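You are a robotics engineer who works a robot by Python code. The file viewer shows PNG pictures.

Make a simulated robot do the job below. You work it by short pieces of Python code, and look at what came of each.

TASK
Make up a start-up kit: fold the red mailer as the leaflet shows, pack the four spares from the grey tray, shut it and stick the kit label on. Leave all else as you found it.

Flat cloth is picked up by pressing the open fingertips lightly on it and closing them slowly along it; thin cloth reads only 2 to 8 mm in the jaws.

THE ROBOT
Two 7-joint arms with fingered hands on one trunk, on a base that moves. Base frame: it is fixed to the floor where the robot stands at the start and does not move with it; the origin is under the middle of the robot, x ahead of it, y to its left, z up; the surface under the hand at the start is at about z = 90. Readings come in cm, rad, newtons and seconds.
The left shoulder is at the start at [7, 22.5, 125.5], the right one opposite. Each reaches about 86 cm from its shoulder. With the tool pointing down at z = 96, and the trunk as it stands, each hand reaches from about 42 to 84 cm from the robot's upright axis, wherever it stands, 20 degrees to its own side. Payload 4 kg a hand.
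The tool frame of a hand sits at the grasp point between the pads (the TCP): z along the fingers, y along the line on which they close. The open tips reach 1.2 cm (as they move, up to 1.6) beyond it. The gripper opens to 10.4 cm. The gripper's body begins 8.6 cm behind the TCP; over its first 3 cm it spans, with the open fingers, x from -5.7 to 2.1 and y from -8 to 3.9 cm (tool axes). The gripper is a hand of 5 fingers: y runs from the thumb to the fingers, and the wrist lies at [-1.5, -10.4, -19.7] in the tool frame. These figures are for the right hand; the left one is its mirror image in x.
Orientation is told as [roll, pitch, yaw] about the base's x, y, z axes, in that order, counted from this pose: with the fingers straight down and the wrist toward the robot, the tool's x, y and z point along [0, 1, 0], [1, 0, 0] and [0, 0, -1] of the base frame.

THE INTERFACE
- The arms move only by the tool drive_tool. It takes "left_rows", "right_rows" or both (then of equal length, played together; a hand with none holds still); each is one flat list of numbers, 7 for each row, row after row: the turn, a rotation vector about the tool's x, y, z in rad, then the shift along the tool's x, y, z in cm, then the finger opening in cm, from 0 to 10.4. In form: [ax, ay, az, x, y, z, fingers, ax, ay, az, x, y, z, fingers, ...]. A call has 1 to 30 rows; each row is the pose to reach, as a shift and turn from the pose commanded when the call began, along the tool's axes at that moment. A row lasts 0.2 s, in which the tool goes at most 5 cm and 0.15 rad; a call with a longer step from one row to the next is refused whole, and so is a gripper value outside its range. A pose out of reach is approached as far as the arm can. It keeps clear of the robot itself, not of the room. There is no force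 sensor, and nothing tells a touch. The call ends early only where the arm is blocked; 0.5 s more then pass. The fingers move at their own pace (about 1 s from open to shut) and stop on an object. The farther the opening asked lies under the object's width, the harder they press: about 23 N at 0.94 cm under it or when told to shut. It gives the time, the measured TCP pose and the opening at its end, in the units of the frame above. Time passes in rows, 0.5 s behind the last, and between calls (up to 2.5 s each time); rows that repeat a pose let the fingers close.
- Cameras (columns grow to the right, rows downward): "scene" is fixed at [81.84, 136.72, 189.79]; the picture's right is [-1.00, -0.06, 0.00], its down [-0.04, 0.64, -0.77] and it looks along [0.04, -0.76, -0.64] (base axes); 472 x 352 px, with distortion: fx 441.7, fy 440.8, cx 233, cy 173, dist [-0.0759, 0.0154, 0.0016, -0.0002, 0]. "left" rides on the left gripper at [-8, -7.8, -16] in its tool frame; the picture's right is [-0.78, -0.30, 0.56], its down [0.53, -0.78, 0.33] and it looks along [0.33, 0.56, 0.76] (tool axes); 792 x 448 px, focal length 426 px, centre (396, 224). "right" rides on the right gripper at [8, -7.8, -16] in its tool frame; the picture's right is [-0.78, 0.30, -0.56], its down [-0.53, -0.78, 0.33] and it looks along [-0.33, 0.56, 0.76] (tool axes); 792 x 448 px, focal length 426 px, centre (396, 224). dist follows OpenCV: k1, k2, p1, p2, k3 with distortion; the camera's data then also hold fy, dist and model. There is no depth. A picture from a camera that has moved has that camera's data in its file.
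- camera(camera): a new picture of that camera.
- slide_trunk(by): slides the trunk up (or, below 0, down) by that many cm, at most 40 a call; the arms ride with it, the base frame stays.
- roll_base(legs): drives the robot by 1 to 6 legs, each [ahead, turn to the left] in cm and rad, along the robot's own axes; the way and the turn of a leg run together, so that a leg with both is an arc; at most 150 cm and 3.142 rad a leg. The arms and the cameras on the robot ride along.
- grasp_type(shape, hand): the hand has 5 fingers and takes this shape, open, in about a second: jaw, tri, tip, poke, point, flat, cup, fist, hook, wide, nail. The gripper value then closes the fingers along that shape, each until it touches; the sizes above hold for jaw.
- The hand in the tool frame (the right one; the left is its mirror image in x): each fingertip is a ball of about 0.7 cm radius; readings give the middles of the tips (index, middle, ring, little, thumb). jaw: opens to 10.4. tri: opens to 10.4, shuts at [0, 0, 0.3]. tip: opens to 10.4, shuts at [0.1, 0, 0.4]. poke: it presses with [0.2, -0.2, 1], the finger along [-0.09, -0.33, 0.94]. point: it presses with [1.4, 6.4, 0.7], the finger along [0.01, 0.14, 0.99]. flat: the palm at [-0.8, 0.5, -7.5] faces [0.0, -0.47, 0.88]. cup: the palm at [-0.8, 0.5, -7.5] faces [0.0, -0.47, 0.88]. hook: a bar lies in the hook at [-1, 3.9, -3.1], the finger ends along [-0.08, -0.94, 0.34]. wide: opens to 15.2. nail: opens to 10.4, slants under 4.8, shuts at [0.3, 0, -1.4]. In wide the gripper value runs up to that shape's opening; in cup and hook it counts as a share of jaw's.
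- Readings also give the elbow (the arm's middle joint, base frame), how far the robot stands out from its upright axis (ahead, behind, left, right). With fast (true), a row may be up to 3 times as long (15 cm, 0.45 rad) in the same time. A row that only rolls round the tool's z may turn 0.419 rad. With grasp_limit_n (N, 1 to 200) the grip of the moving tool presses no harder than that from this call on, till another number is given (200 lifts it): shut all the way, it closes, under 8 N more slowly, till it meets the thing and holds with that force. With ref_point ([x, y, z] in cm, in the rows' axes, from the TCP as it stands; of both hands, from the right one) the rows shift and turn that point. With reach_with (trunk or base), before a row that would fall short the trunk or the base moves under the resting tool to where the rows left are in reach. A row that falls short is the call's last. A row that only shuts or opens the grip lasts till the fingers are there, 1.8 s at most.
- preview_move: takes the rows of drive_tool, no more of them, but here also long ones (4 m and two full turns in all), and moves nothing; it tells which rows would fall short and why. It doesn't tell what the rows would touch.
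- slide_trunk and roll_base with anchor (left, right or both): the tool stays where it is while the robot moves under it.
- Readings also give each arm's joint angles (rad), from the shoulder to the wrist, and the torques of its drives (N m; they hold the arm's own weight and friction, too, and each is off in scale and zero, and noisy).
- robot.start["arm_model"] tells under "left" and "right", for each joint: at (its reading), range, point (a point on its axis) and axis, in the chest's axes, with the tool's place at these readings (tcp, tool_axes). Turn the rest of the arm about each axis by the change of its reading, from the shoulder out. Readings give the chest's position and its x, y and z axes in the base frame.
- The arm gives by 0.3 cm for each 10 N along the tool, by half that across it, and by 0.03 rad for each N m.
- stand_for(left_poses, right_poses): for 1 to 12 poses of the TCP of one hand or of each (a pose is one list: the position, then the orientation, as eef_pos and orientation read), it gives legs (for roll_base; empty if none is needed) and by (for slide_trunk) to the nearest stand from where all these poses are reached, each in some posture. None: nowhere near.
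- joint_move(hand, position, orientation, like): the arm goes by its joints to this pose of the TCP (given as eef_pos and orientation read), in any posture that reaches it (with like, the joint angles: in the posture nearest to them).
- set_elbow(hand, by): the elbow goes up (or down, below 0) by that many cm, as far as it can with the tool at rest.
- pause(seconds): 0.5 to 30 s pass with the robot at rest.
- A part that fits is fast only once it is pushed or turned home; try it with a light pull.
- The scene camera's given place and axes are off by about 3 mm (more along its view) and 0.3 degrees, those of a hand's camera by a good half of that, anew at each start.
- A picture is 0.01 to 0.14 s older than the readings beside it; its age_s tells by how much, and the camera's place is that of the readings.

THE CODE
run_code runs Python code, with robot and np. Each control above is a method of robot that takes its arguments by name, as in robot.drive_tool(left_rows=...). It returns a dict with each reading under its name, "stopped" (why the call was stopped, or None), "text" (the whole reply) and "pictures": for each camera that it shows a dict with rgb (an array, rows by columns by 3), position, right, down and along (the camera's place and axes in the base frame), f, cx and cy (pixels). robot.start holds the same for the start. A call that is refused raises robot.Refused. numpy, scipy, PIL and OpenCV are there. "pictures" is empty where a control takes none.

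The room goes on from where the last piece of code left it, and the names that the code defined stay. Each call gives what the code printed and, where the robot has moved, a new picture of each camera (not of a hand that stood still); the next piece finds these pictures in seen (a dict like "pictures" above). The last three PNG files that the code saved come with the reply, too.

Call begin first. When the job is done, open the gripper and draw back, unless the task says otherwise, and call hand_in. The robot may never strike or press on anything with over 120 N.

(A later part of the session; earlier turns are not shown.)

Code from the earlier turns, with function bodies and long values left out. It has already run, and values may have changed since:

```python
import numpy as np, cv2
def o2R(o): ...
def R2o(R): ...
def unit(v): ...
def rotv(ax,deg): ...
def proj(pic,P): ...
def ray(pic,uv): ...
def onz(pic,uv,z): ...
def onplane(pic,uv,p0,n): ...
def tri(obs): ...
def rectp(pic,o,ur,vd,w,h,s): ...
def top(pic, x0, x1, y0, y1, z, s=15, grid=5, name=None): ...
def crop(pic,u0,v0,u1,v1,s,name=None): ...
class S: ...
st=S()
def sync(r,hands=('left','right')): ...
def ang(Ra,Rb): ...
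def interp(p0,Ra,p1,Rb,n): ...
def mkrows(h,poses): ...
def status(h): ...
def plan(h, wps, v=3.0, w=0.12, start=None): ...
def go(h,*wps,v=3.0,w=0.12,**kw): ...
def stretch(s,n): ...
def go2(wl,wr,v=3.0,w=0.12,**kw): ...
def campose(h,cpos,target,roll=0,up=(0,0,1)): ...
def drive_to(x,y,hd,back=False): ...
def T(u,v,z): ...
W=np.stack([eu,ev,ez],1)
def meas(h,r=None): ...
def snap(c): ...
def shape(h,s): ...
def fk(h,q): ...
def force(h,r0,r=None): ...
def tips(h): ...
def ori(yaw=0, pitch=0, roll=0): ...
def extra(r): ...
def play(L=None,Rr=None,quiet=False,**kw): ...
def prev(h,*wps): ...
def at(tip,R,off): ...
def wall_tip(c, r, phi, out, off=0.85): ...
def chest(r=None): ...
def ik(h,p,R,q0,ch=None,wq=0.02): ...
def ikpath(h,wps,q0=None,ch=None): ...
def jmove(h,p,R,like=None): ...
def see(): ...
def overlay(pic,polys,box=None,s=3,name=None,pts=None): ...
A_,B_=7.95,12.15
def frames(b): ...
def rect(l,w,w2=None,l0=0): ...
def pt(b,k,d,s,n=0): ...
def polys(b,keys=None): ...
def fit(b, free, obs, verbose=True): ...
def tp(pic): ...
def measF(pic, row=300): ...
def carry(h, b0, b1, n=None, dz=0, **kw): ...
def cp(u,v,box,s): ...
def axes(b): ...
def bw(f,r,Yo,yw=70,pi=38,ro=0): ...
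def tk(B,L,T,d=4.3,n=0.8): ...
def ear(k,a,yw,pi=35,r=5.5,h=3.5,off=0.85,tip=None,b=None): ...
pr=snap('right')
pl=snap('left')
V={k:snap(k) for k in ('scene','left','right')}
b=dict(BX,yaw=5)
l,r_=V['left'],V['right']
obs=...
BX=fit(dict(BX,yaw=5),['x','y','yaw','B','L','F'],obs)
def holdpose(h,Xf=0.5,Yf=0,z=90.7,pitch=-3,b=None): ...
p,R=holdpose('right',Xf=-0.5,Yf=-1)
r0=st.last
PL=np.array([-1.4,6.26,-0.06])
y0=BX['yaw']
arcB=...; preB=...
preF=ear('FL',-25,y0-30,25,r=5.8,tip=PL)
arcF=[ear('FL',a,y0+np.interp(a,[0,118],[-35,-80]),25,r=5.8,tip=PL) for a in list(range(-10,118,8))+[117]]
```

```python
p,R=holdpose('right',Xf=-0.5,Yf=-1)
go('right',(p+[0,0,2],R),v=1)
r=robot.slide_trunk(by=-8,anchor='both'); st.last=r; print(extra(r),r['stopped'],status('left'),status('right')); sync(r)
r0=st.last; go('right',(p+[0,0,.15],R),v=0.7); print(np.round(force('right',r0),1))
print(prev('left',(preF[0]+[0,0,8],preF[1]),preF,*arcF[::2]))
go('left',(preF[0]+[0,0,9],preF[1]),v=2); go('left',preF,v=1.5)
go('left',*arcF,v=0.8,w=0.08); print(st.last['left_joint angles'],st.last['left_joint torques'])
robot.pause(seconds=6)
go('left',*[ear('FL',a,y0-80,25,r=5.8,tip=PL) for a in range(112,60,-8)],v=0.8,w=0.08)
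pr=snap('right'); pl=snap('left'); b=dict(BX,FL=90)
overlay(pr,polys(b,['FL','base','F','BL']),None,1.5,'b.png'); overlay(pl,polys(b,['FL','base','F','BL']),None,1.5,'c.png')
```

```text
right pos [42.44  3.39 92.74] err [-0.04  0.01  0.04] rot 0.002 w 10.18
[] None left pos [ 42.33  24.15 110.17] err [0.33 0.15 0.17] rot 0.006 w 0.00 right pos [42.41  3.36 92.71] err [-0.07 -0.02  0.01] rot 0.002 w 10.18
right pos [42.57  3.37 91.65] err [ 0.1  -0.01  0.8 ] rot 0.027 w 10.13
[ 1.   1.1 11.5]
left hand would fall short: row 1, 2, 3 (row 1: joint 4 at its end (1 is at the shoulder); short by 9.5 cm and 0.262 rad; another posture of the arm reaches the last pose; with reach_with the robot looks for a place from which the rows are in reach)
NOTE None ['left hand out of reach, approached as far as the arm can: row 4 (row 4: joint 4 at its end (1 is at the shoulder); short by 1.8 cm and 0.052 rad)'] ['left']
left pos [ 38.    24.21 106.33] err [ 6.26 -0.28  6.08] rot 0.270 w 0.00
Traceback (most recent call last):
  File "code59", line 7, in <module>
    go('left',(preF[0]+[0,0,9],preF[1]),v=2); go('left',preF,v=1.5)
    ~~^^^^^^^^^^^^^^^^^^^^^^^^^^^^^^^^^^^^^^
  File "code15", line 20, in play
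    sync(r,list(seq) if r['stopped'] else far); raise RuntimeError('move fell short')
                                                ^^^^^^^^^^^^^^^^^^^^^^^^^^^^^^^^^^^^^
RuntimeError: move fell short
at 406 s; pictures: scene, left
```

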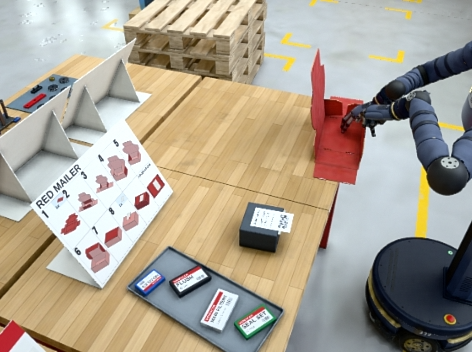

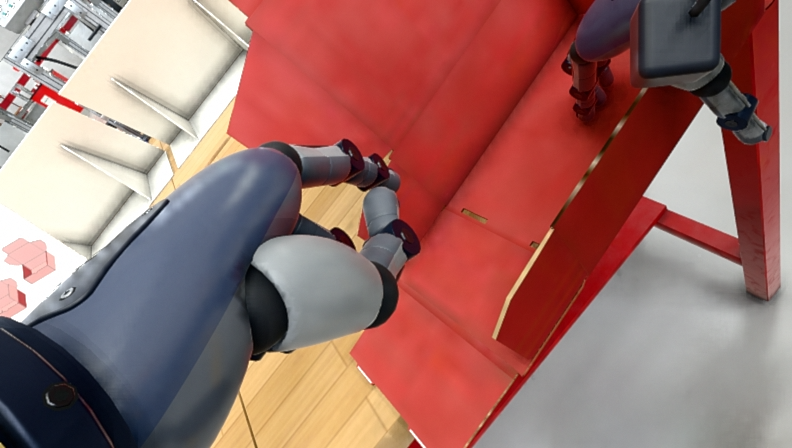

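```python
def ok(h,*wps):
    t=prev(h,*wps)
    if 'every row is in reach' not in t: print(t); raise RuntimeError('not in reach')
preF=ear('FL',-22,y0-68,25,r=5.8,tip=PL)
arcF=[ear('FL',a,y0+np.interp(a,[0,118],[-68,-80]),25,r=5.8,tip=PL) for a in list(range(-10,118,8))+[117]]
path=[([41,29,104],ori(-60,10)),(preF[0]+[0,2,8],preF[1]),preF]
ok('left',*path,*arcF[::2])
go('left',*path[:2],v=2); go('left',preF,v=1.5)
go('left',*arcF,v=0.8,w=0.08); print(st.last['left_joint angles'],st.last['left_joint torques'])
robot.pause(seconds=6)
go('left',*[ear('FL',a,y0-80,25,r=5.8,tip=PL) for a in range(112,60,-8)],v=0.8,w=0.08)
pr=snap('right'); pl=snap('left'); b=dict(BX,FL=90)
overlay(pr,polys(b,['FL','base','F','BL']),None,1.5,'b.png'); overlay(pl,polys(b,['FL','base','F','BL']),None,1.5,'c.png')
```

```text
left pos [35.46 28.63 99.19] err [ 0.25 -0.03 -0.06] rot 0.003 w 0.00
left pos [35.26 26.67 91.22] err [ 0.05  0.01 -0.03] rot 0.005 w 0.00
left pos [45.55 20.64 91.27] err [0.09 0.04 0.02] rot 0.004 w 0.00
[0.937, 0.939, -1.414, 1.677, 2.285, -0.522, -1.347] [13.56, 3.17, 6.82, 2.67, 0.74, 0.13, -0.06]
left pos [44.47 25.69 91.27] err [ 0.13 -0.01  0.02] rot 0.004 w 0.00
at 427 s; pictures: scene, left, b.png, c.png
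```

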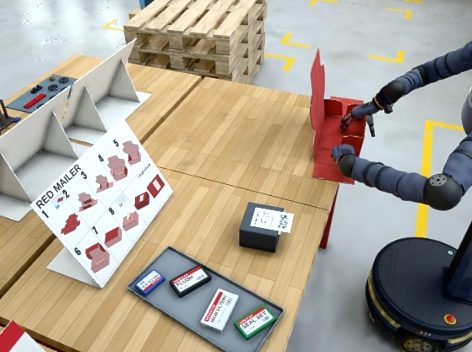

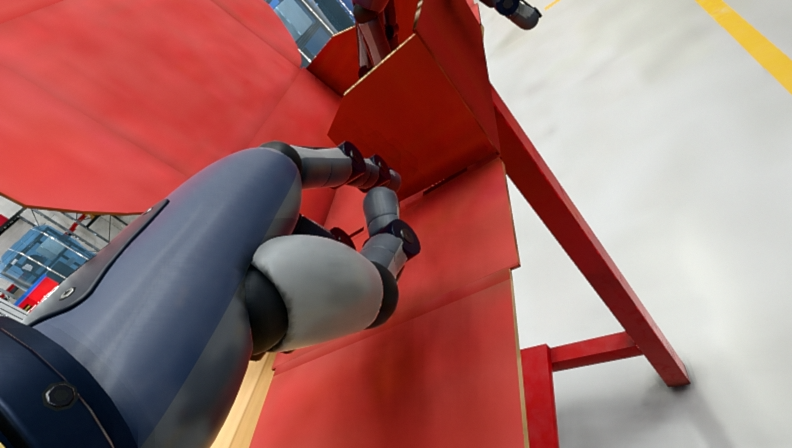

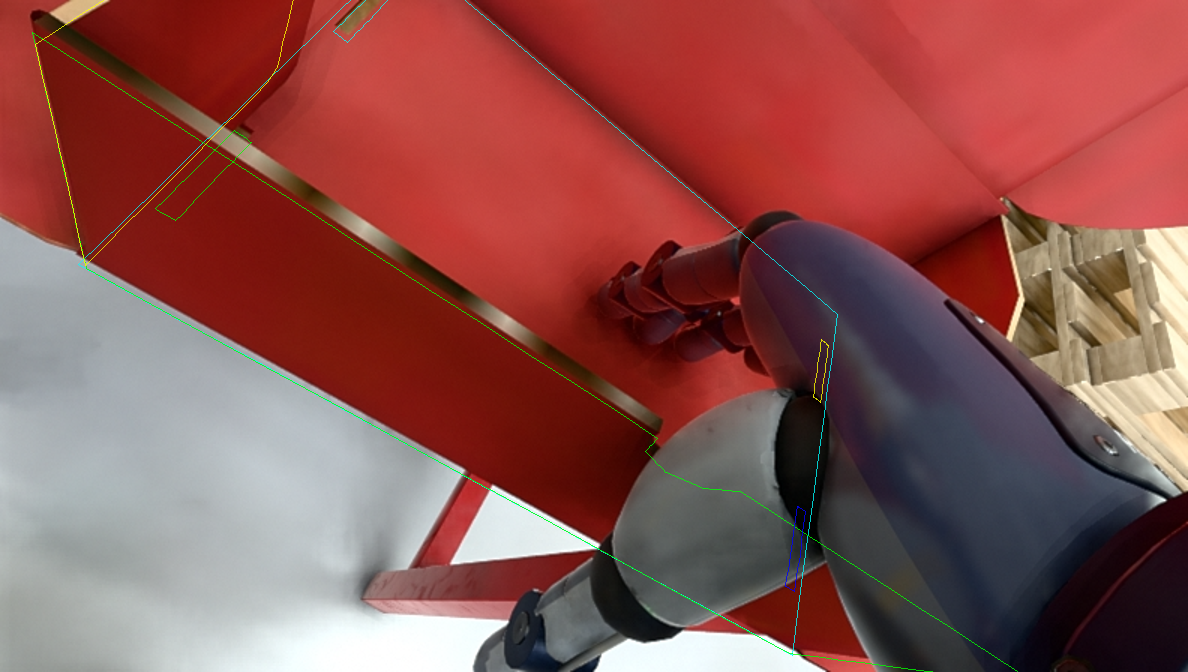

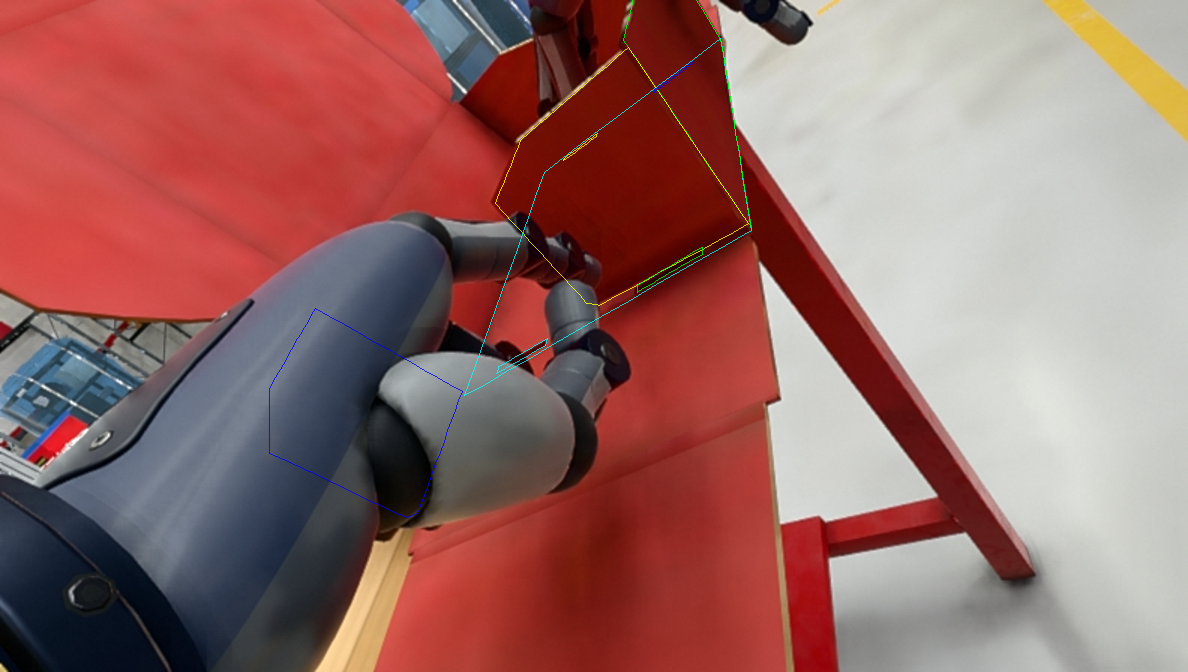

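```python
BX.update(FL=93,F=89)
def BP(a,b_,z,b=None):
    o,X,Y=axes(b or BX); p=o+a*X+b_*Y; p[2]=z; return p
Rq=ori(y0-95,25)
preB=ear('BL',-28,y0-95,25,r=5.8,tip=PL)
arcB=[ear('BL',a,y0+np.interp(a,[0,118],[-95,-80]),25,r=5.8,tip=PL) for a in list(range(-18,118,8))+[118]]
path=[(at(BP(-1,23,95),ori(y0-85,25),PL),ori(y0-85,25)),(at(BP(11.5,23,95),Rq,PL),Rq),preB]
ok('left',*path,*arcB[::2])
go('left',*path,v=1.5)
go('left',*arcB,v=0.8,w=0.08); print(st.last['left_joint angles'],st.last['left_joint torques'])
robot.pause(seconds=6)
go('left',*[ear('BL',a,y0-80,25,r=5.8,tip=PL) for a in range(112,60,-8)],v=0.8,w=0.08)
pr=snap('right'); pl=snap('left'); b=dict(BX,BL=90)
overlay(pr,polys(b,['FL','base','B','BL']),None,1.5,'b.png'); overlay(pl,polys(b,['FL','base','B','BL','L','DL']),None,1.5,'c.png')
```

```text
left hand would fall short: row 2, 3 (row 2: the arm is stretched; short by 1.1 cm and 0.017 rad; another posture of the arm reaches the last pose; with reach_with the robot looks for a place from which the rows are in reach)
Traceback (most recent call last):
  File "code61", line 9, in <module>
    ok('left',*path,*arcB[::2])
    ~~^^^^^^^^^^^^^^^^^^^^^^^^^
  File "code60", line 4, in ok
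    if 'every row is in reach' not in t: print(t); raise RuntimeError('not in reach')
                                                   ^^^^^^^^^^^^^^^^^^^^^^^^^^^^^^^^^^
RuntimeError: not in reach
at 427 s; pictures: scene
```

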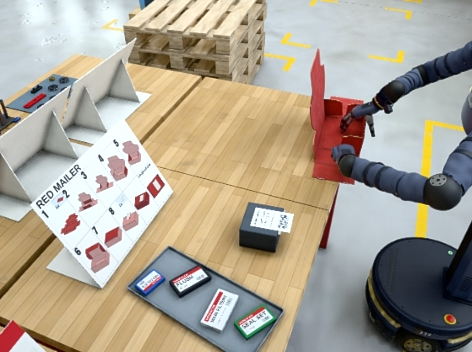

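```python
Rq=ori(y0-88,25)
preB=ear('BL',-26,y0-90,25,r=5.8,tip=PL)
arcB=[ear('BL',a,y0+np.interp(a,[-20,0,118],[-90,-93,-80]),25,r=5.8,tip=PL) for a in list(range(-18,118,8))+[118]]
path=[(at(BP(-1,23,95),ori(y0-85,25),PL),ori(y0-85,25)),(at(BP(11.3,22,95),Rq,PL),Rq),preB]
ok('left',*path,*arcB[::2])
go('left',*path,v=1.5)
go('left',*arcB,v=0.8,w=0.08); print(st.last['left_joint angles'],st.last['left_joint torques'])
robot.pause(seconds=6)
go('left',*[ear('BL',a,y0-80,25,r=5.8,tip=PL) for a in range(112,60,-8)],v=0.8,w=0.08)
pr=snap('right'); pl=snap('left'); b=dict(BX,BL=90)
overlay(pr,polys(b,['FL','base','B','BL']),None,1.5,'b.png'); overlay(pl,polys(b,['FL','base','B','BL','L','DL']),None,1.5,'c.png')
```

```text
left pos [59.67 28.15 91.36] err [ 0.13 -0.19  0.11] rot 0.003 w 0.00
left pos [50.37 20.87 91.29] err [ 0.08 -0.02  0.04] rot 0.002 w 9.61
[0.974, 0.836, -1.374, 1.48, 2.318, -0.639, -1.377] [16.27, 3.26, 7.0, 2.28, 0.82, 0.24, -0.09]
left pos [50.63 26.12 91.16] err [ 0.1  -0.09 -0.09] rot 0.002 w 0.00
at 448 s; pictures: scene, left, b.png, c.png
```

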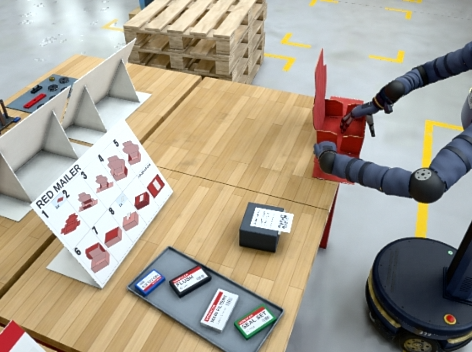

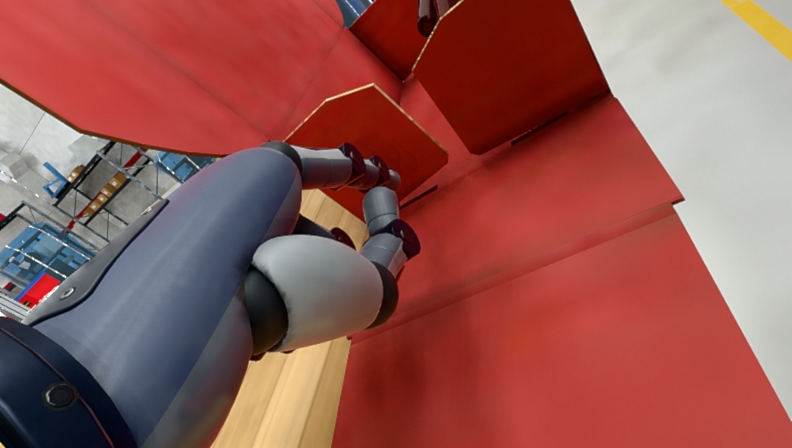

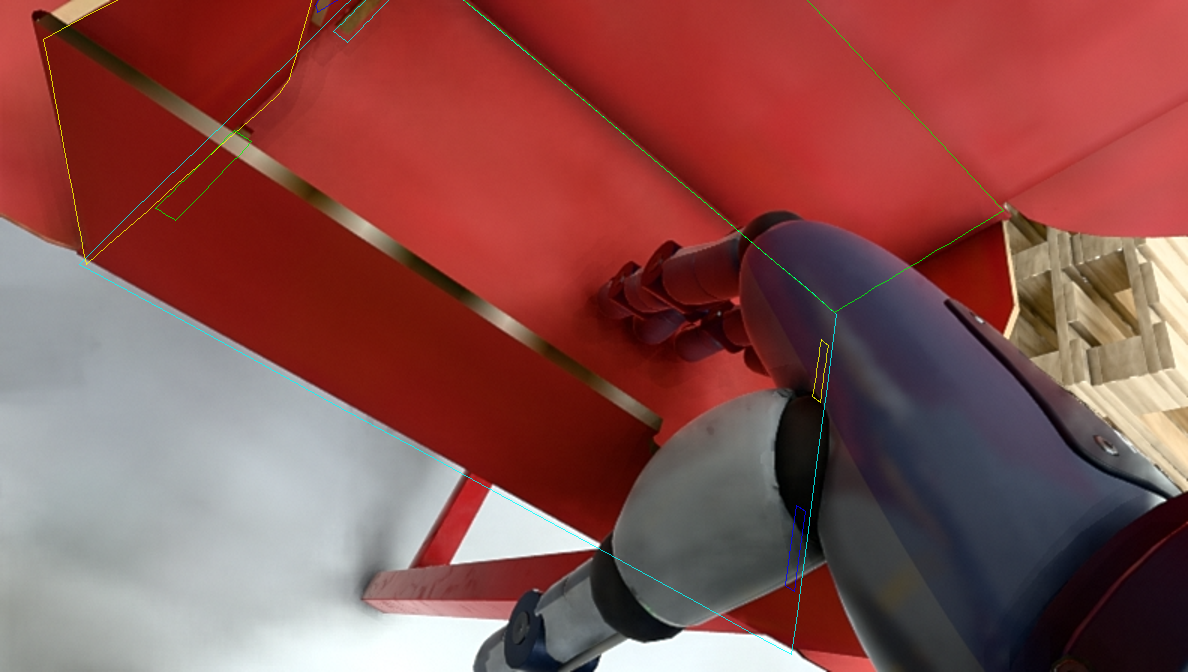

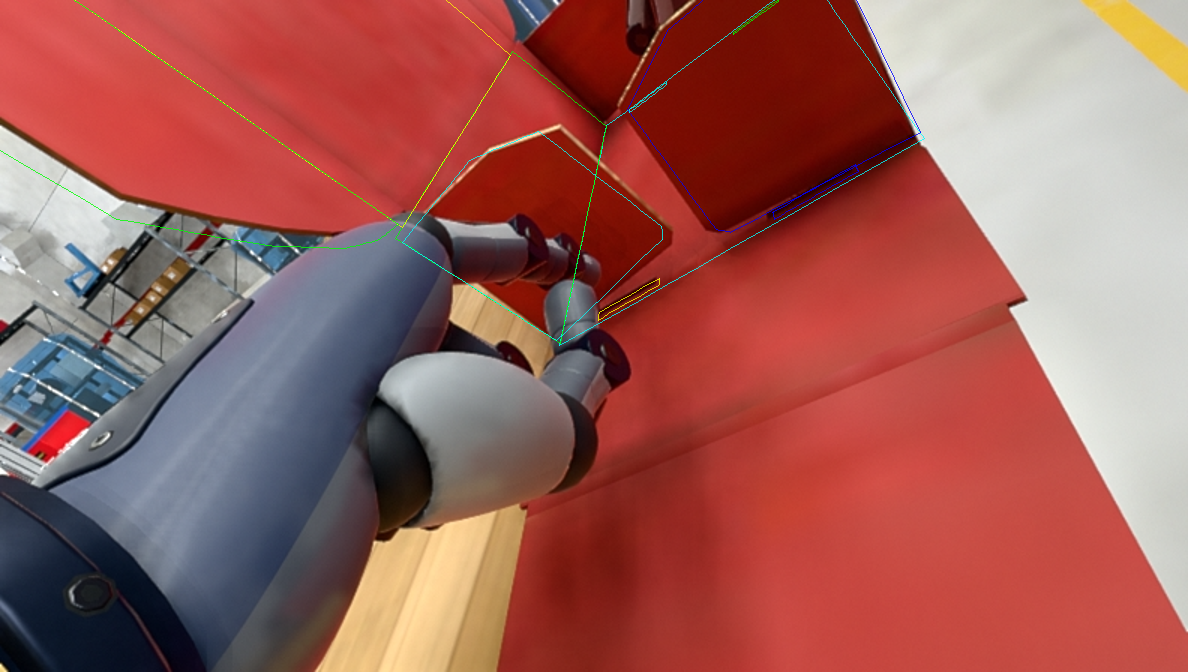

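```python
BX.update(BL=91,B=79)
go('left',(at(BP(-2,25,99),ori(-70,25),PL),ori(-70,25)),(at(BP(-11,25,100),ori(-60,25),PL),ori(-60,25)),v=2)
shape('left','flat'); go('left',(None,None,None,4)); print(st.last['left_fingertips'])
FL_=np.array([-1.14,9.24,-1.97])
def side(k,f,r,Xo,yw,pi,tip,off=0.85):
    o,X,Y=axes(BX); sg=1 if k=='L' else -1; R=ori(BX['yaw']+yw,pi)
    return (at(wall_tip(o+sg*B_*Y+Xo*X,r,f,sg*Y,off),R,tip),R)
Ra=ori(y0-35,38)
path=[(at(BP(-13,21,96),ori(y0-50,32),FL_),ori(y0-50,32)),(at(BP(-12,20,87.3),Ra,FL_),Ra),(at(BP(-5.8,18,87.3),Ra,FL_),Ra)]
arc=[side('L',f,6,Xo,yw,pi,FL_) for f,Xo,yw,pi in [(0,-5.8,-35,38),(15,-5.8,-35,38),(28,-5.8,-38,36),(40,-4.5,-45,33),(55,-3,-55,30),(70,-2,-60,30),(82,-1.5,-60,30),(92,-1.5,-60,30)]]
ok('left',*path,*arc); ikpath('left',path+arc[::2])
```

```text
left pos [34.18 34.42 97.46] err [ 0.03 -0.09  0.16] rot 0.007 w 0.00
left pos [34.21 34.57 97.34] err [0.06 0.06 0.04] rot 0.006 w 0.00
[[-1.21, 9.55, -2.35], [1.05, 10.58, -1.94], [3.25, 9.77, -2.39], [5.44, 7.37, -3.28], [-4.0, 5.63, -4.72]]
left hand would fall short: row 1, 2, 3, 4, 5, 6, 7, 8, 9, 10, 11 (row 1: joint 5 at its end (1 is at the shoulder); short by 8.4 cm and 0.244 rad; another posture of the arm reaches the last pose; with reach_with the robot looks for a place from which the rows are in reach)
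Traceback (most recent call last):
  File "code63", line 12, in <module>
    ok('left',*path,*arc); ikpath('left',path+arc[::2])
    ~~^^^^^^^^^^^^^^^^^^^
  File "code60", line 4, in ok
    if 'every row is in reach' not in t: print(t); raise RuntimeError('not in reach')
                                                   ^^^^^^^^^^^^^^^^^^^^^^^^^^^^^^^^^^
RuntimeError: not in reach
at 453 s; pictures: scene, left
```

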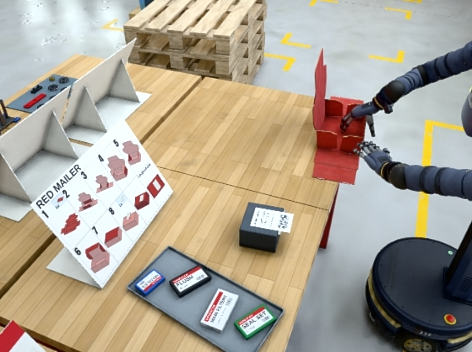

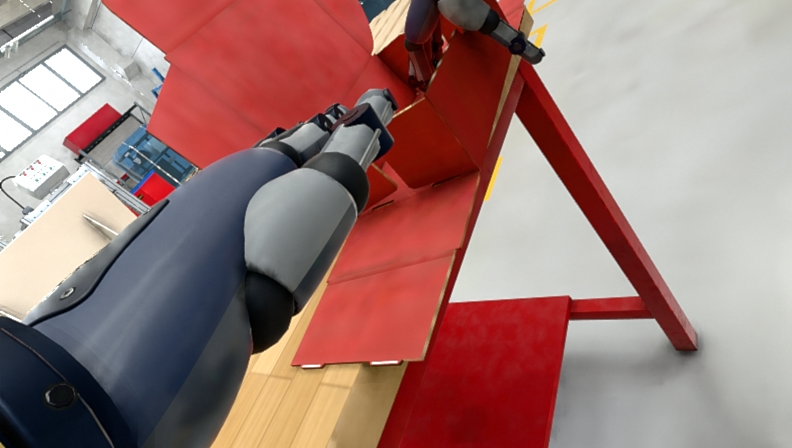

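```python
print(st.last['left_joint angles'])
pf=np.array([32,46,106.]); Rf=ori(-55,30)
q0=np.array([0.1,1.2,-0.7,1.7,-0.4,0.4,1.2])
q=ikpath('left',[(pf,Rf)]+path+arc[::2]+[arc[-1]],q0)
```

```text
[0.59, 1.599, -1.206, 2.145, 2.78, -0.356, -1.756]
[ 0.54  1.97 -1.18  2.03  0.19  0.76  1.  ] 0.0 0.0 elbow [ -2.  63. 137.]
[ 0.21  1.44 -1.27  2.19  1.38  0.39 -0.55] 0.0 0.0 elbow [  5.  65. 121.]
[ 0.02  1.08 -1.26  1.91  1.5   0.7  -0.81] 0.0 0.0 elbow [  4.  60. 110.]
[ 0.12  0.99 -1.19  1.84  1.6   0.56 -0.85] 0.0 0.0 elbow [  6.  59. 108.]
[ 0.11  1.04 -1.15  1.92  1.68  0.54 -0.92] 0.0 0.0 elbow [  6.  59. 109.]
[ 0.15  1.12 -1.14  2.03  1.83  0.46 -1.03] 0.0 0.0 elbow [  6.  61. 111.]
[ 0.17  1.1  -0.81  1.94  1.9  -0.16 -1.07] 0.0 0.0 elbow [  7.  61. 111.]
[ 0.26  1.01 -0.78  1.89  1.81 -0.33 -1.  ] 0.0 0.0 elbow [  9.  59. 109.]
[ 0.27  0.99 -0.78  1.9   1.7  -0.33 -0.9 ] 0.0 0.0 elbow [ 10.  59. 109.]
at 453 s; pictures: none, as the robot has not moved
```

```python
def elbow(h,by):
    r=robot.set_elbow(hand=h,by=by); st.last=r; print(extra(r),status(h),r[h+'_joint angles'],np.round(W.T@r[h+'_elbow']))
elbow('left',-18)
print(prev('left',*path,*arc))
```

```text
['left hand out of reach, approached as far as the arm can: row 1'] left pos [34.21 34.52 97.45] err [0.07 0.01 0.15] rot 0.006 w 0.00 [0.696, 1.604, -1.302, 2.152, 2.763, -0.36, -1.731] [  4.  65. 127.]
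left hand would fall short: row 1, 2, 3, 4, 5, 6, 7, 8, 9, 10, 11 (row 1: joint 5 at its end (1 is at the shoulder); short by 8.4 cm and 0.244 rad; another posture of the arm reaches the last pose; with reach_with the robot looks for a place from which the rows are in reach)
at 455 s; pictures: scene
```

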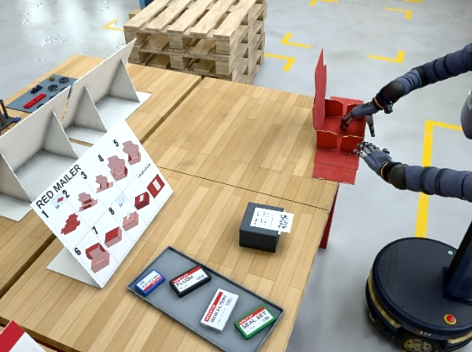

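```python
Rf=ori(y0-55,32); pf=at(BP(-16,28,98),Rf,FL_)
q,e,a,el=ik('left',pf,Rf,np.array([0.1,1.3,-1.2,2.0,1.4,0.5,-0.6])); print(q,e,a,el,pf)
jmove('left',pf,Rf,q)
print(prev('left',*path,*arc))
```

```text
[ 0.00302267  1.68010892 -1.12529806  2.12184942  0.84101685  0.5944467
  0.0084861 ] 0.0004464256831628991 2.7547251069202055e-05 [  3.96470172  65.03275209 128.79023375] [27.06637826 37.44869025 91.43289125]
None [] left pos [27.   37.35 91.4 ] err [-0.07 -0.1  -0.03] rot 0.004 w 0.00 [0.042, 1.674, -1.162, 2.122, 0.841, 0.585, 0.0]
every row is in reach
at 458 s; pictures: scene, left
```

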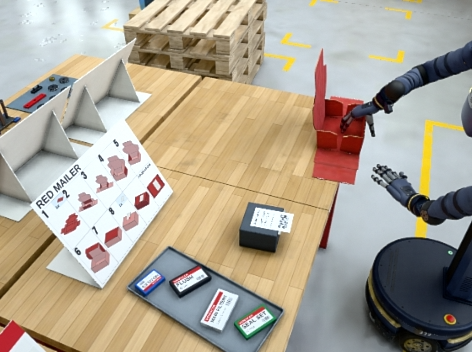

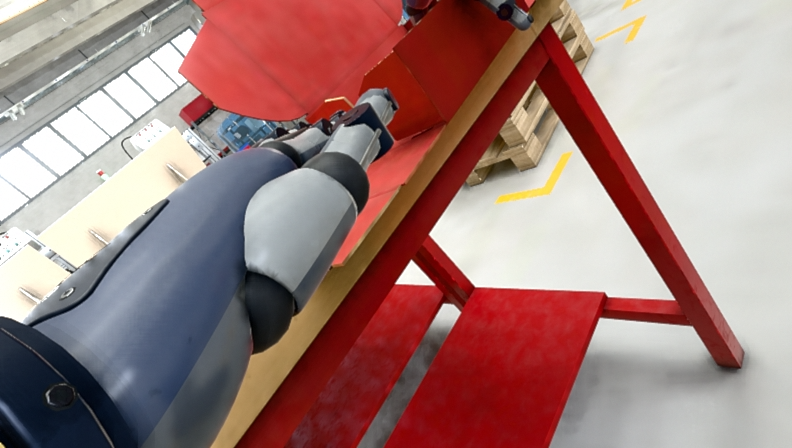

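```python
FL_=np.array([-1.21,9.55,-2.35])
Ra=ori(y0-20,38)
path=[(at(BP(-13,20,87.3),Ra,FL_),Ra),(at(BP(-6.3,18,87.3),Ra,FL_),Ra)]
arc=[side('L',f,6,Xo,yw,pi,FL_) for f,Xo,yw,pi in [(0,-6.3,-20,38),(15,-6.3,-20,38),(28,-6.0,-25,36),(40,-4.5,-40,33),(55,-3,-52,30),(70,-2,-58,30),(82,-1.5,-60,30),(92,-1.5,-60,30)]]
ok('left',*path,*arc)
go('left',*path,v=2); print(np.round(tips('left'),1))
go('left',*arc[:5],v=0.8,w=0.06); print(st.last['left_joint angles'],st.last['left_joint torques'],status('right'))
sc=snap('scene'); overlay(sc,polys(dict(BX,SL=55)),(260,30,430,200),5,'a.png')
```

```text
left pos [35.45 24.91 79.57] err [-0.03 -0.19  0.  ] rot 0.005 w 0.00
[[41.  22.2 87. ]
 [42.6 24.  87.6]
 [42.3 26.4 87.5]
 [40.5 29.1 86.8]
 [35.8 20.5 86.7]]
left pos [40.49 26.91 88.05] err [-0.03 -0.02  0.13] rot 0.002 w 0.00
[0.319, 1.154, -1.044, 1.972, 2.032, 0.01, -1.147] [8.24, 7.27, 5.8, 4.22, 0.24, 0.45, -0.06] right pos [42.63  3.52 91.51] err [0.16 0.14 0.66] rot 0.033 w 10.19
at 465 s; pictures: scene, left, a.png
```

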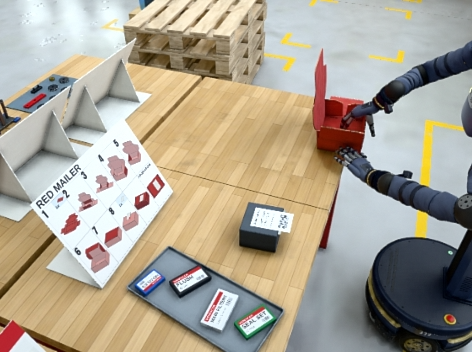

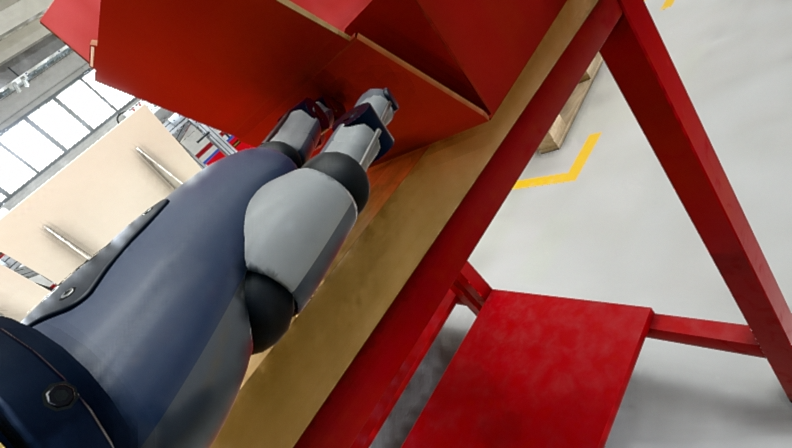

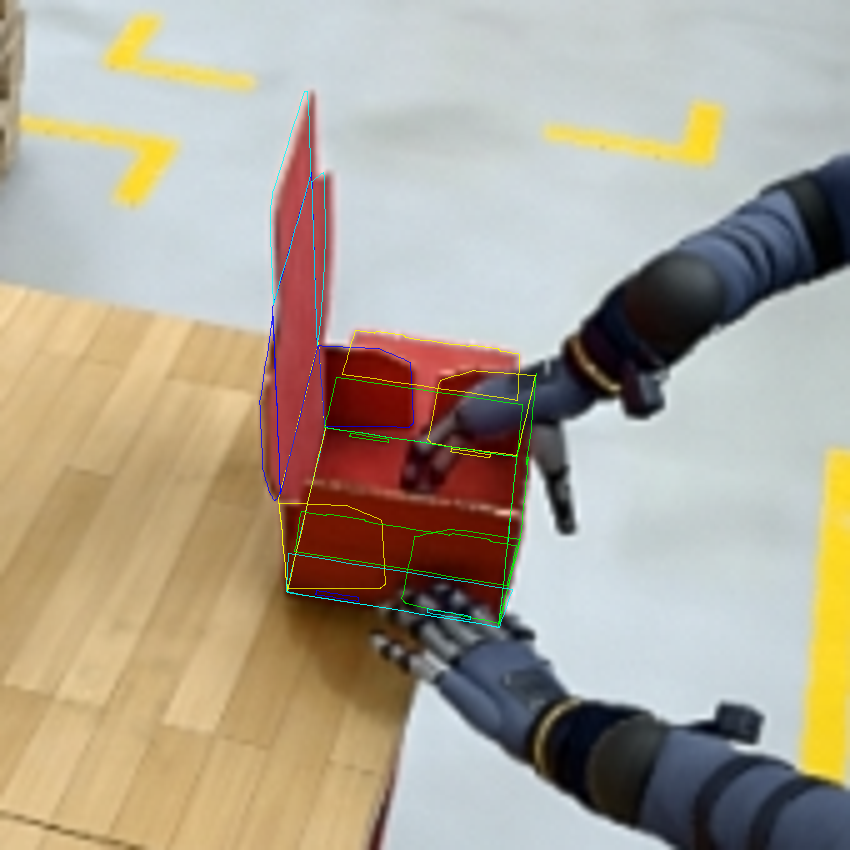

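```python
arc2=[side('L',f,r,Xo,yw,pi,FL_) for f,r,Xo,yw,pi in [(65,5.7,-2.3,-56,30),(75,5.5,-2,-60,30),(84,5.5,-1.5,-60,30),(91,5.5,-1.5,-60,30)]]
ok('left',*arc2); go('left',*arc2,v=0.6,w=0.06); print(st.last['left_joint angles'],st.last['left_joint torques'],status('right'))
sc=snap('scene'); overlay(sc,polys(dict(BX,SL=90)),(260,30,430,200),5,'a.png')
pr=snap('right'); overlay(pr,polys(dict(BX,SL=90),['SL','IL','base','F']),None,1.5,'b.png')
robot.pause(seconds=8)
go('left',*[side('L',f,5.5,-1.5,-60,30,FL_) for f in (80,70,60)],(at(BP(-3,21,95),ori(y0-60,30),FL_),ori(y0-60,30)),(at(BP(-8,27,96),ori(y0-60,30),FL_),ori(y0-60,30)),v=1)
pl=snap('left'); overlay(pl,polys(dict(BX,SL=65),['SL','IL','base','F','FL']),None,1.5,'c.png')
```

```text
left pos [43.22 24.36 89.14] err [0.05 0.2  0.14] rot 0.013 w 9.60
[0.408, 1.047, -1.002, 1.876, 1.979, -0.199, -1.121] [10.46, 3.89, 6.1, 4.9, 0.56, 0.34, -0.2] right pos [42.67  3.51 91.5 ] err [0.19 0.13 0.65] rot 0.034 w 10.19
left pos [35.38 37.71 89.17] err [-0.16  0.03 -0.02] rot 0.006 w 0.00
at 480 s; pictures: scene, left, a.png, b.png, c.png
```

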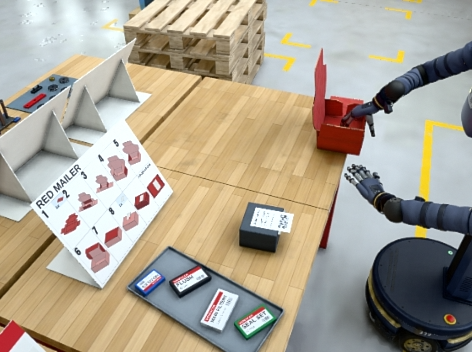

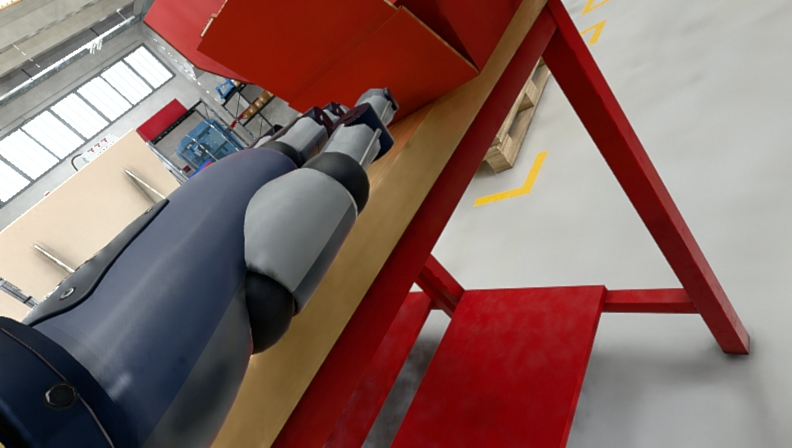

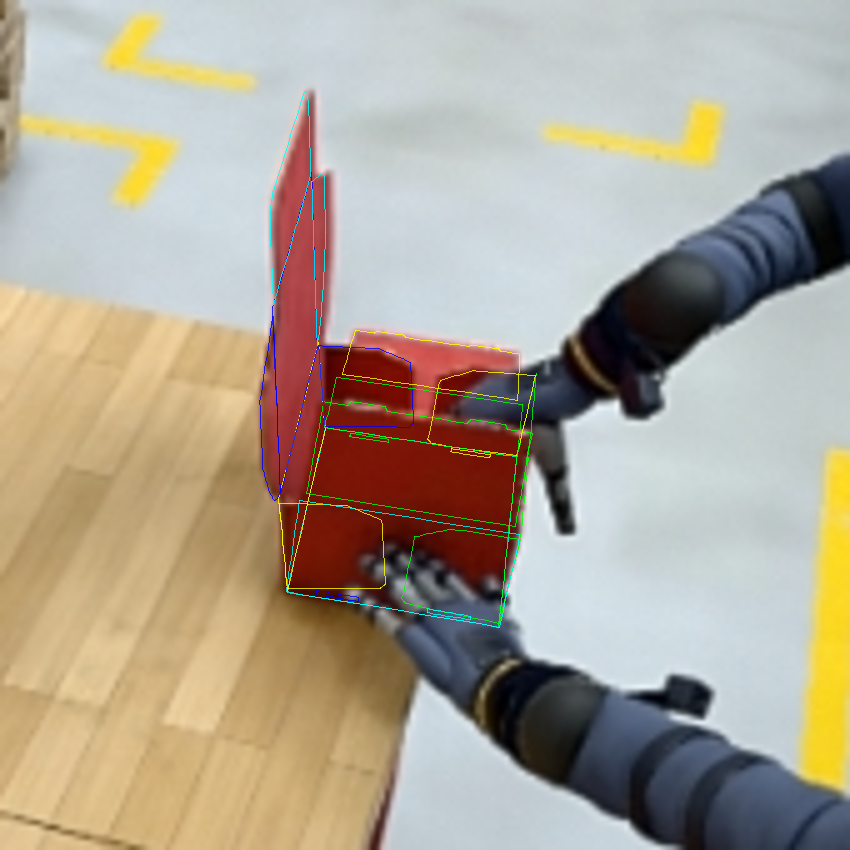

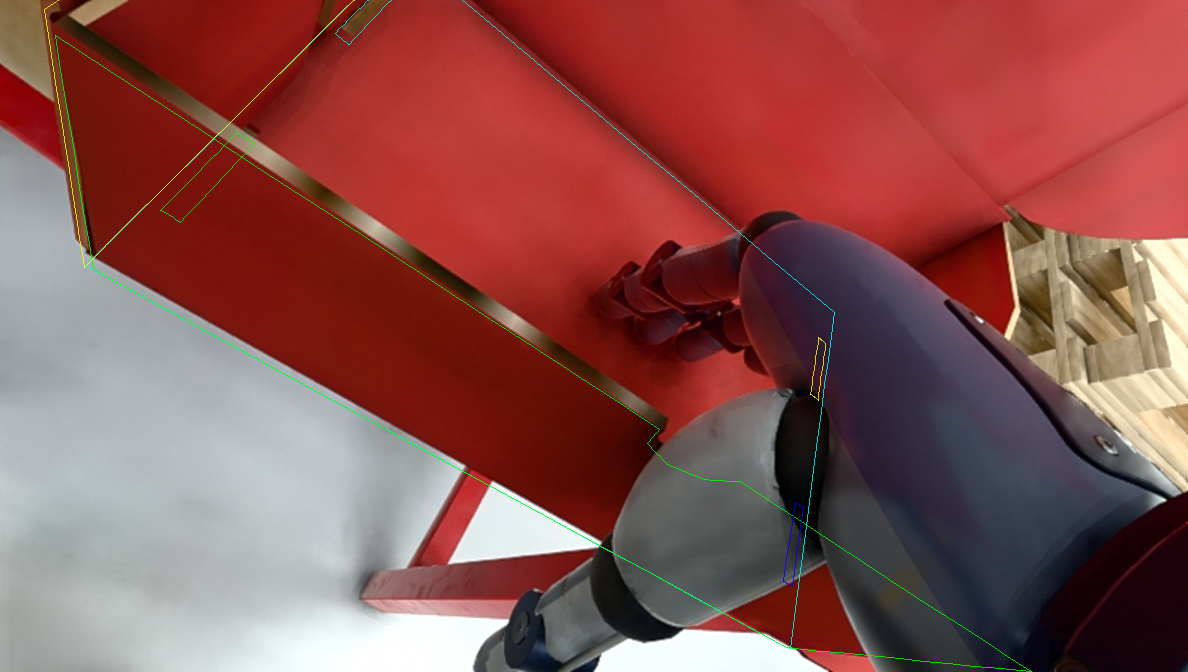

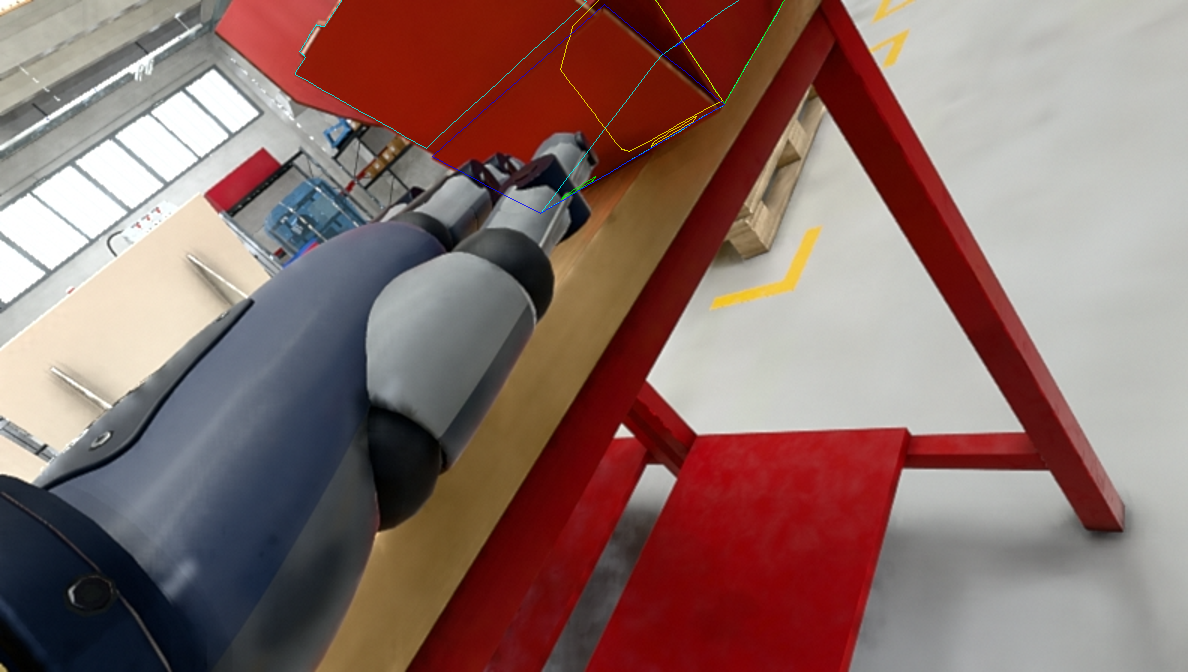

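```python
BX.update(SL=65)
p,R=holdpose('right',Xf=-0.5,Yf=-1)
go('right',(p+[0,0,13],R),([42,-26,108],ori(25,5)),v=2.5)
go('left',(at(BP(-13,28,100),ori(y0-50,25),FL_),ori(y0-50,25)))
shape('left','jaw')
p,R=holdpose('left',Xf=-0.5,Yf=1.5)
path=[([34,30,100],ori(-25,8),10.4),([35,16,103],ori(0,0)),(p+[0,0,13],R),(p+[0,0,2],R)]
print(st.last['left_joint angles']); print(prev('left',*path)); ikpath('left',path)
```

```text
right pos [ 41.91 -25.98 108.14] err [-0.09  0.02  0.14] rot 0.004 w 10.17
left pos [28.86 38.04 93.78] err [-0.13  0.01 -0.05] rot 0.005 w 0.00
[-1.152, 1.087, 0.511, 2.243, 2.138, -0.361, -1.342]
left hand would fall short: row 1, 2, 3, 4 (row 1: joint 4 at its end (1 is at the shoulder); short by 3.8 cm and 0.157 rad; another posture of the arm reaches the last pose; with reach_with the robot looks for a place from which the rows are in reach)
[-0.74  2.46  0.    2.51  2.86  0.67 -0.78] 1.18 0.022 elbow [ 22.  53. 145.]
[-0.89  2.57  0.16  2.51  2.86  0.82 -0.34] 8.55 0.406 elbow [ 26.  50. 143.]
[-1.03  2.57  0.42  2.28  2.86  0.62 -0.23] 12.13 0.615 elbow [ 28.  49. 140.]
[-1.15  2.57  0.39  2.22  2.86  0.64 -0.28] 13.93 0.543 elbow [ 30.  49. 137.]
at 486 s; pictures: scene, right, left
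```

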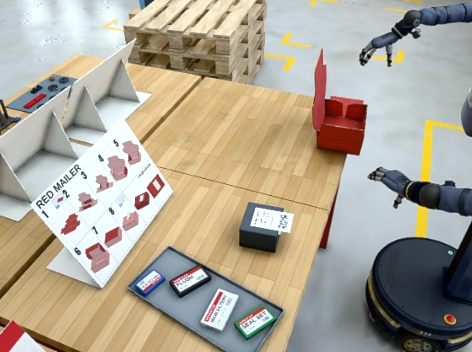

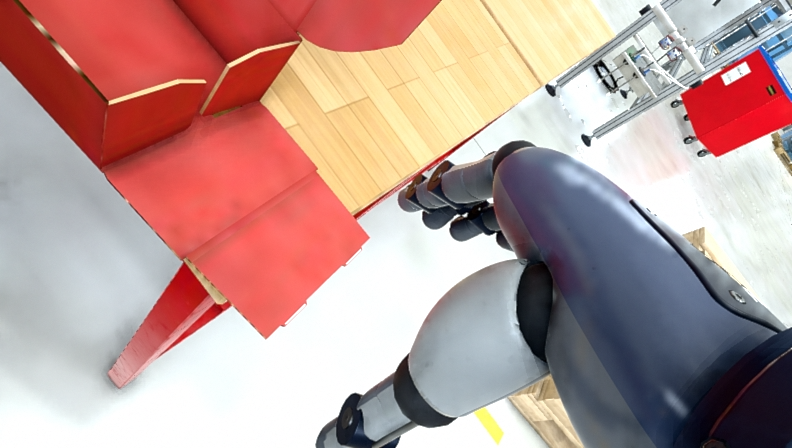

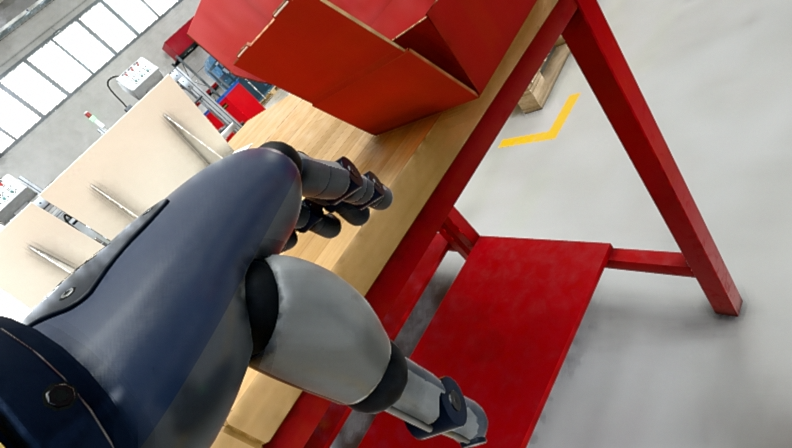

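```python
r=robot.slide_trunk(by=8); sync(r); print(status('left'),status('right'))
def jsim(h,q1,n=8):
    q0=np.array(st.last[h+'_joint angles']); c,C=chest()
    for t in np.linspace(0,1,n):
        p,R,_,pts=fk(h,q0+(q1-q0)*t); P=c+C@p; RR=C@R
        print(np.round(P),'tip',np.round(P+RR@[0,6,0]),'wrist',np.round(c+C@pts[5]),'elbow',np.round(c+C@pts[3]))
pf=np.array([34,42,106.]); Rf=ori(-15,0)
q,e,a,el=ik('left',pf,Rf,np.array([0.5,1.2,-0.9,2.2,1.0,-1.2,0.6])); print(np.round(q,2),e,a); jsim('left',q)
```

```text
left pos [ 28.9   37.93 101.78] err [0. 0. 0.] rot 0.000 w 9.42 right pos [ 42.02 -25.98 116.  ] err [0. 0. 0.] rot 0.000 w 10.17
[ 0.56  1.7  -1.01  2.4   0.8  -0.67  0.84] 0.005386788334515733 0.00011702568094474173
[ 29.  38. 102.] tip [ 33.  34. 104.] wrist [ 17.  52. 115.] elbow [ -9.  62. 127.]
[ 29.  33. 102.] tip [ 33.  29. 105.] wrist [ 20.  49. 116.] elbow [ -5.  63. 126.]
[ 29.  30. 102.] tip [ 33.  26. 104.] wrist [ 23.  46. 117.] elbow [ -1.  63. 126.]
[ 29.  30. 102.] tip [ 33.  25. 104.] wrist [ 24.  44. 119.] elbow [  2.  64. 127.]
[ 30.  31. 103.] tip [ 34.  27. 103.] wrist [ 25.  44. 120.] elbow [  4.  65. 130.]
[ 31.  34. 103.] tip [ 36.  30. 103.] wrist [ 25.  44. 122.] elbow [  5.  65. 133.]
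[ 32.  38. 104.] tip [ 38.  35. 104.] wrist [ 25.  45. 124.] elbow [  5.  65. 135.]
[ 34.  42. 106.] tip [ 40.  40. 106.] wrist [ 24.  46. 126.] elbow [  3.  65. 138.]
at 490 s; pictures: scene, right, left
```

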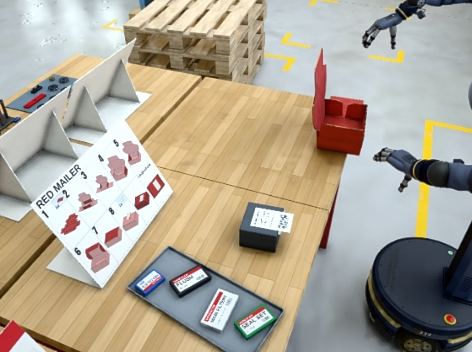

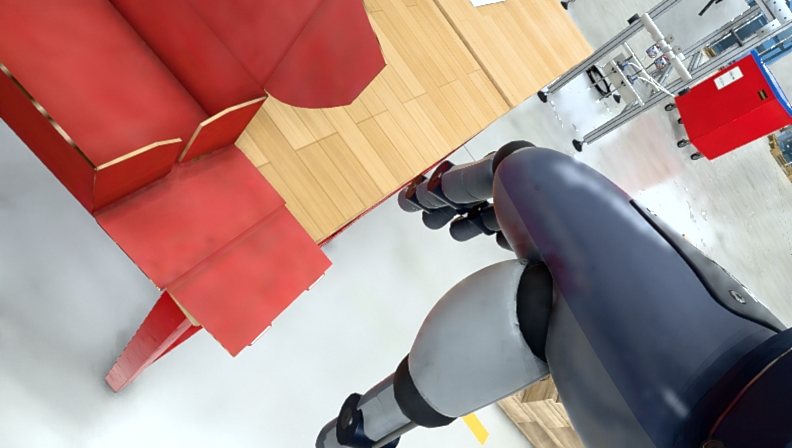

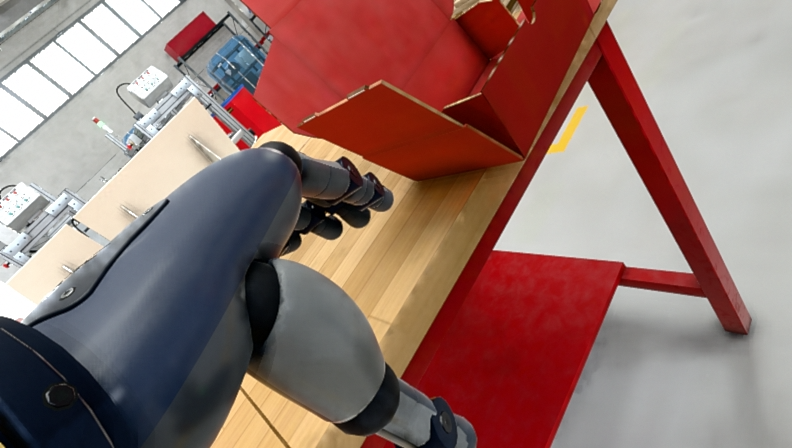

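```python
go('left',([31,45,106],None))
pf=np.array([41,45,111.]); Rf=ori(-15,0)
q,e,a,el=ik('left',pf,Rf,np.array([0.9,1.3,-0.8,2.2,1.0,-1.2,0.6])); print(np.round(q,2),e,a); jsim('left',q,6)
jmove('left',pf,Rf,q)
path=[([42,25,112],ori(-5,0),10.4),(p+[0,0,20],R),(p+[0,0,2],R)]
print(prev('left',*path))
```

```text
left pos [ 30.93  45.26 105.91] err [-0.07  0.26 -0.09] rot 0.004 w 9.59
[ 0.77  1.58 -0.93  2.18  1.21 -0.84  0.47] 0.0008511736567736977 1.8114811457041653e-05
[ 31.  45. 106.] tip [ 35.  41. 109.] wrist [ 19.  59. 119.] elbow [-12.  59. 122.]
[ 34.  38. 106.] tip [ 38.  34. 109.] wrist [ 26.  54. 120.] elbow [ -4.  61. 121.]
[ 37.  35. 107.] tip [ 40.  31. 109.] wrist [ 30.  49. 123.] elbow [  2.  63. 122.]
[ 38.  35. 108.] tip [ 43.  31. 108.] wrist [ 32.  47. 126.] elbow [  6.  64. 126.]
[ 40.  39. 109.] tip [ 45.  36. 109.] wrist [ 32.  47. 128.] elbow [  7.  65. 131.]
[ 41.  45. 111.] tip [ 47.  43. 111.] wrist [ 31.  49. 131.] elbow [  5.  65. 135.]
None [] left pos [ 40.93  44.98 110.93] err [-0.07 -0.02 -0.07] rot 0.006 w 9.59 [0.456, 1.588, -0.623, 2.178, 1.213, -0.826, 0.471]
every row is in reach
at 497 s; pictures: scene, left
```

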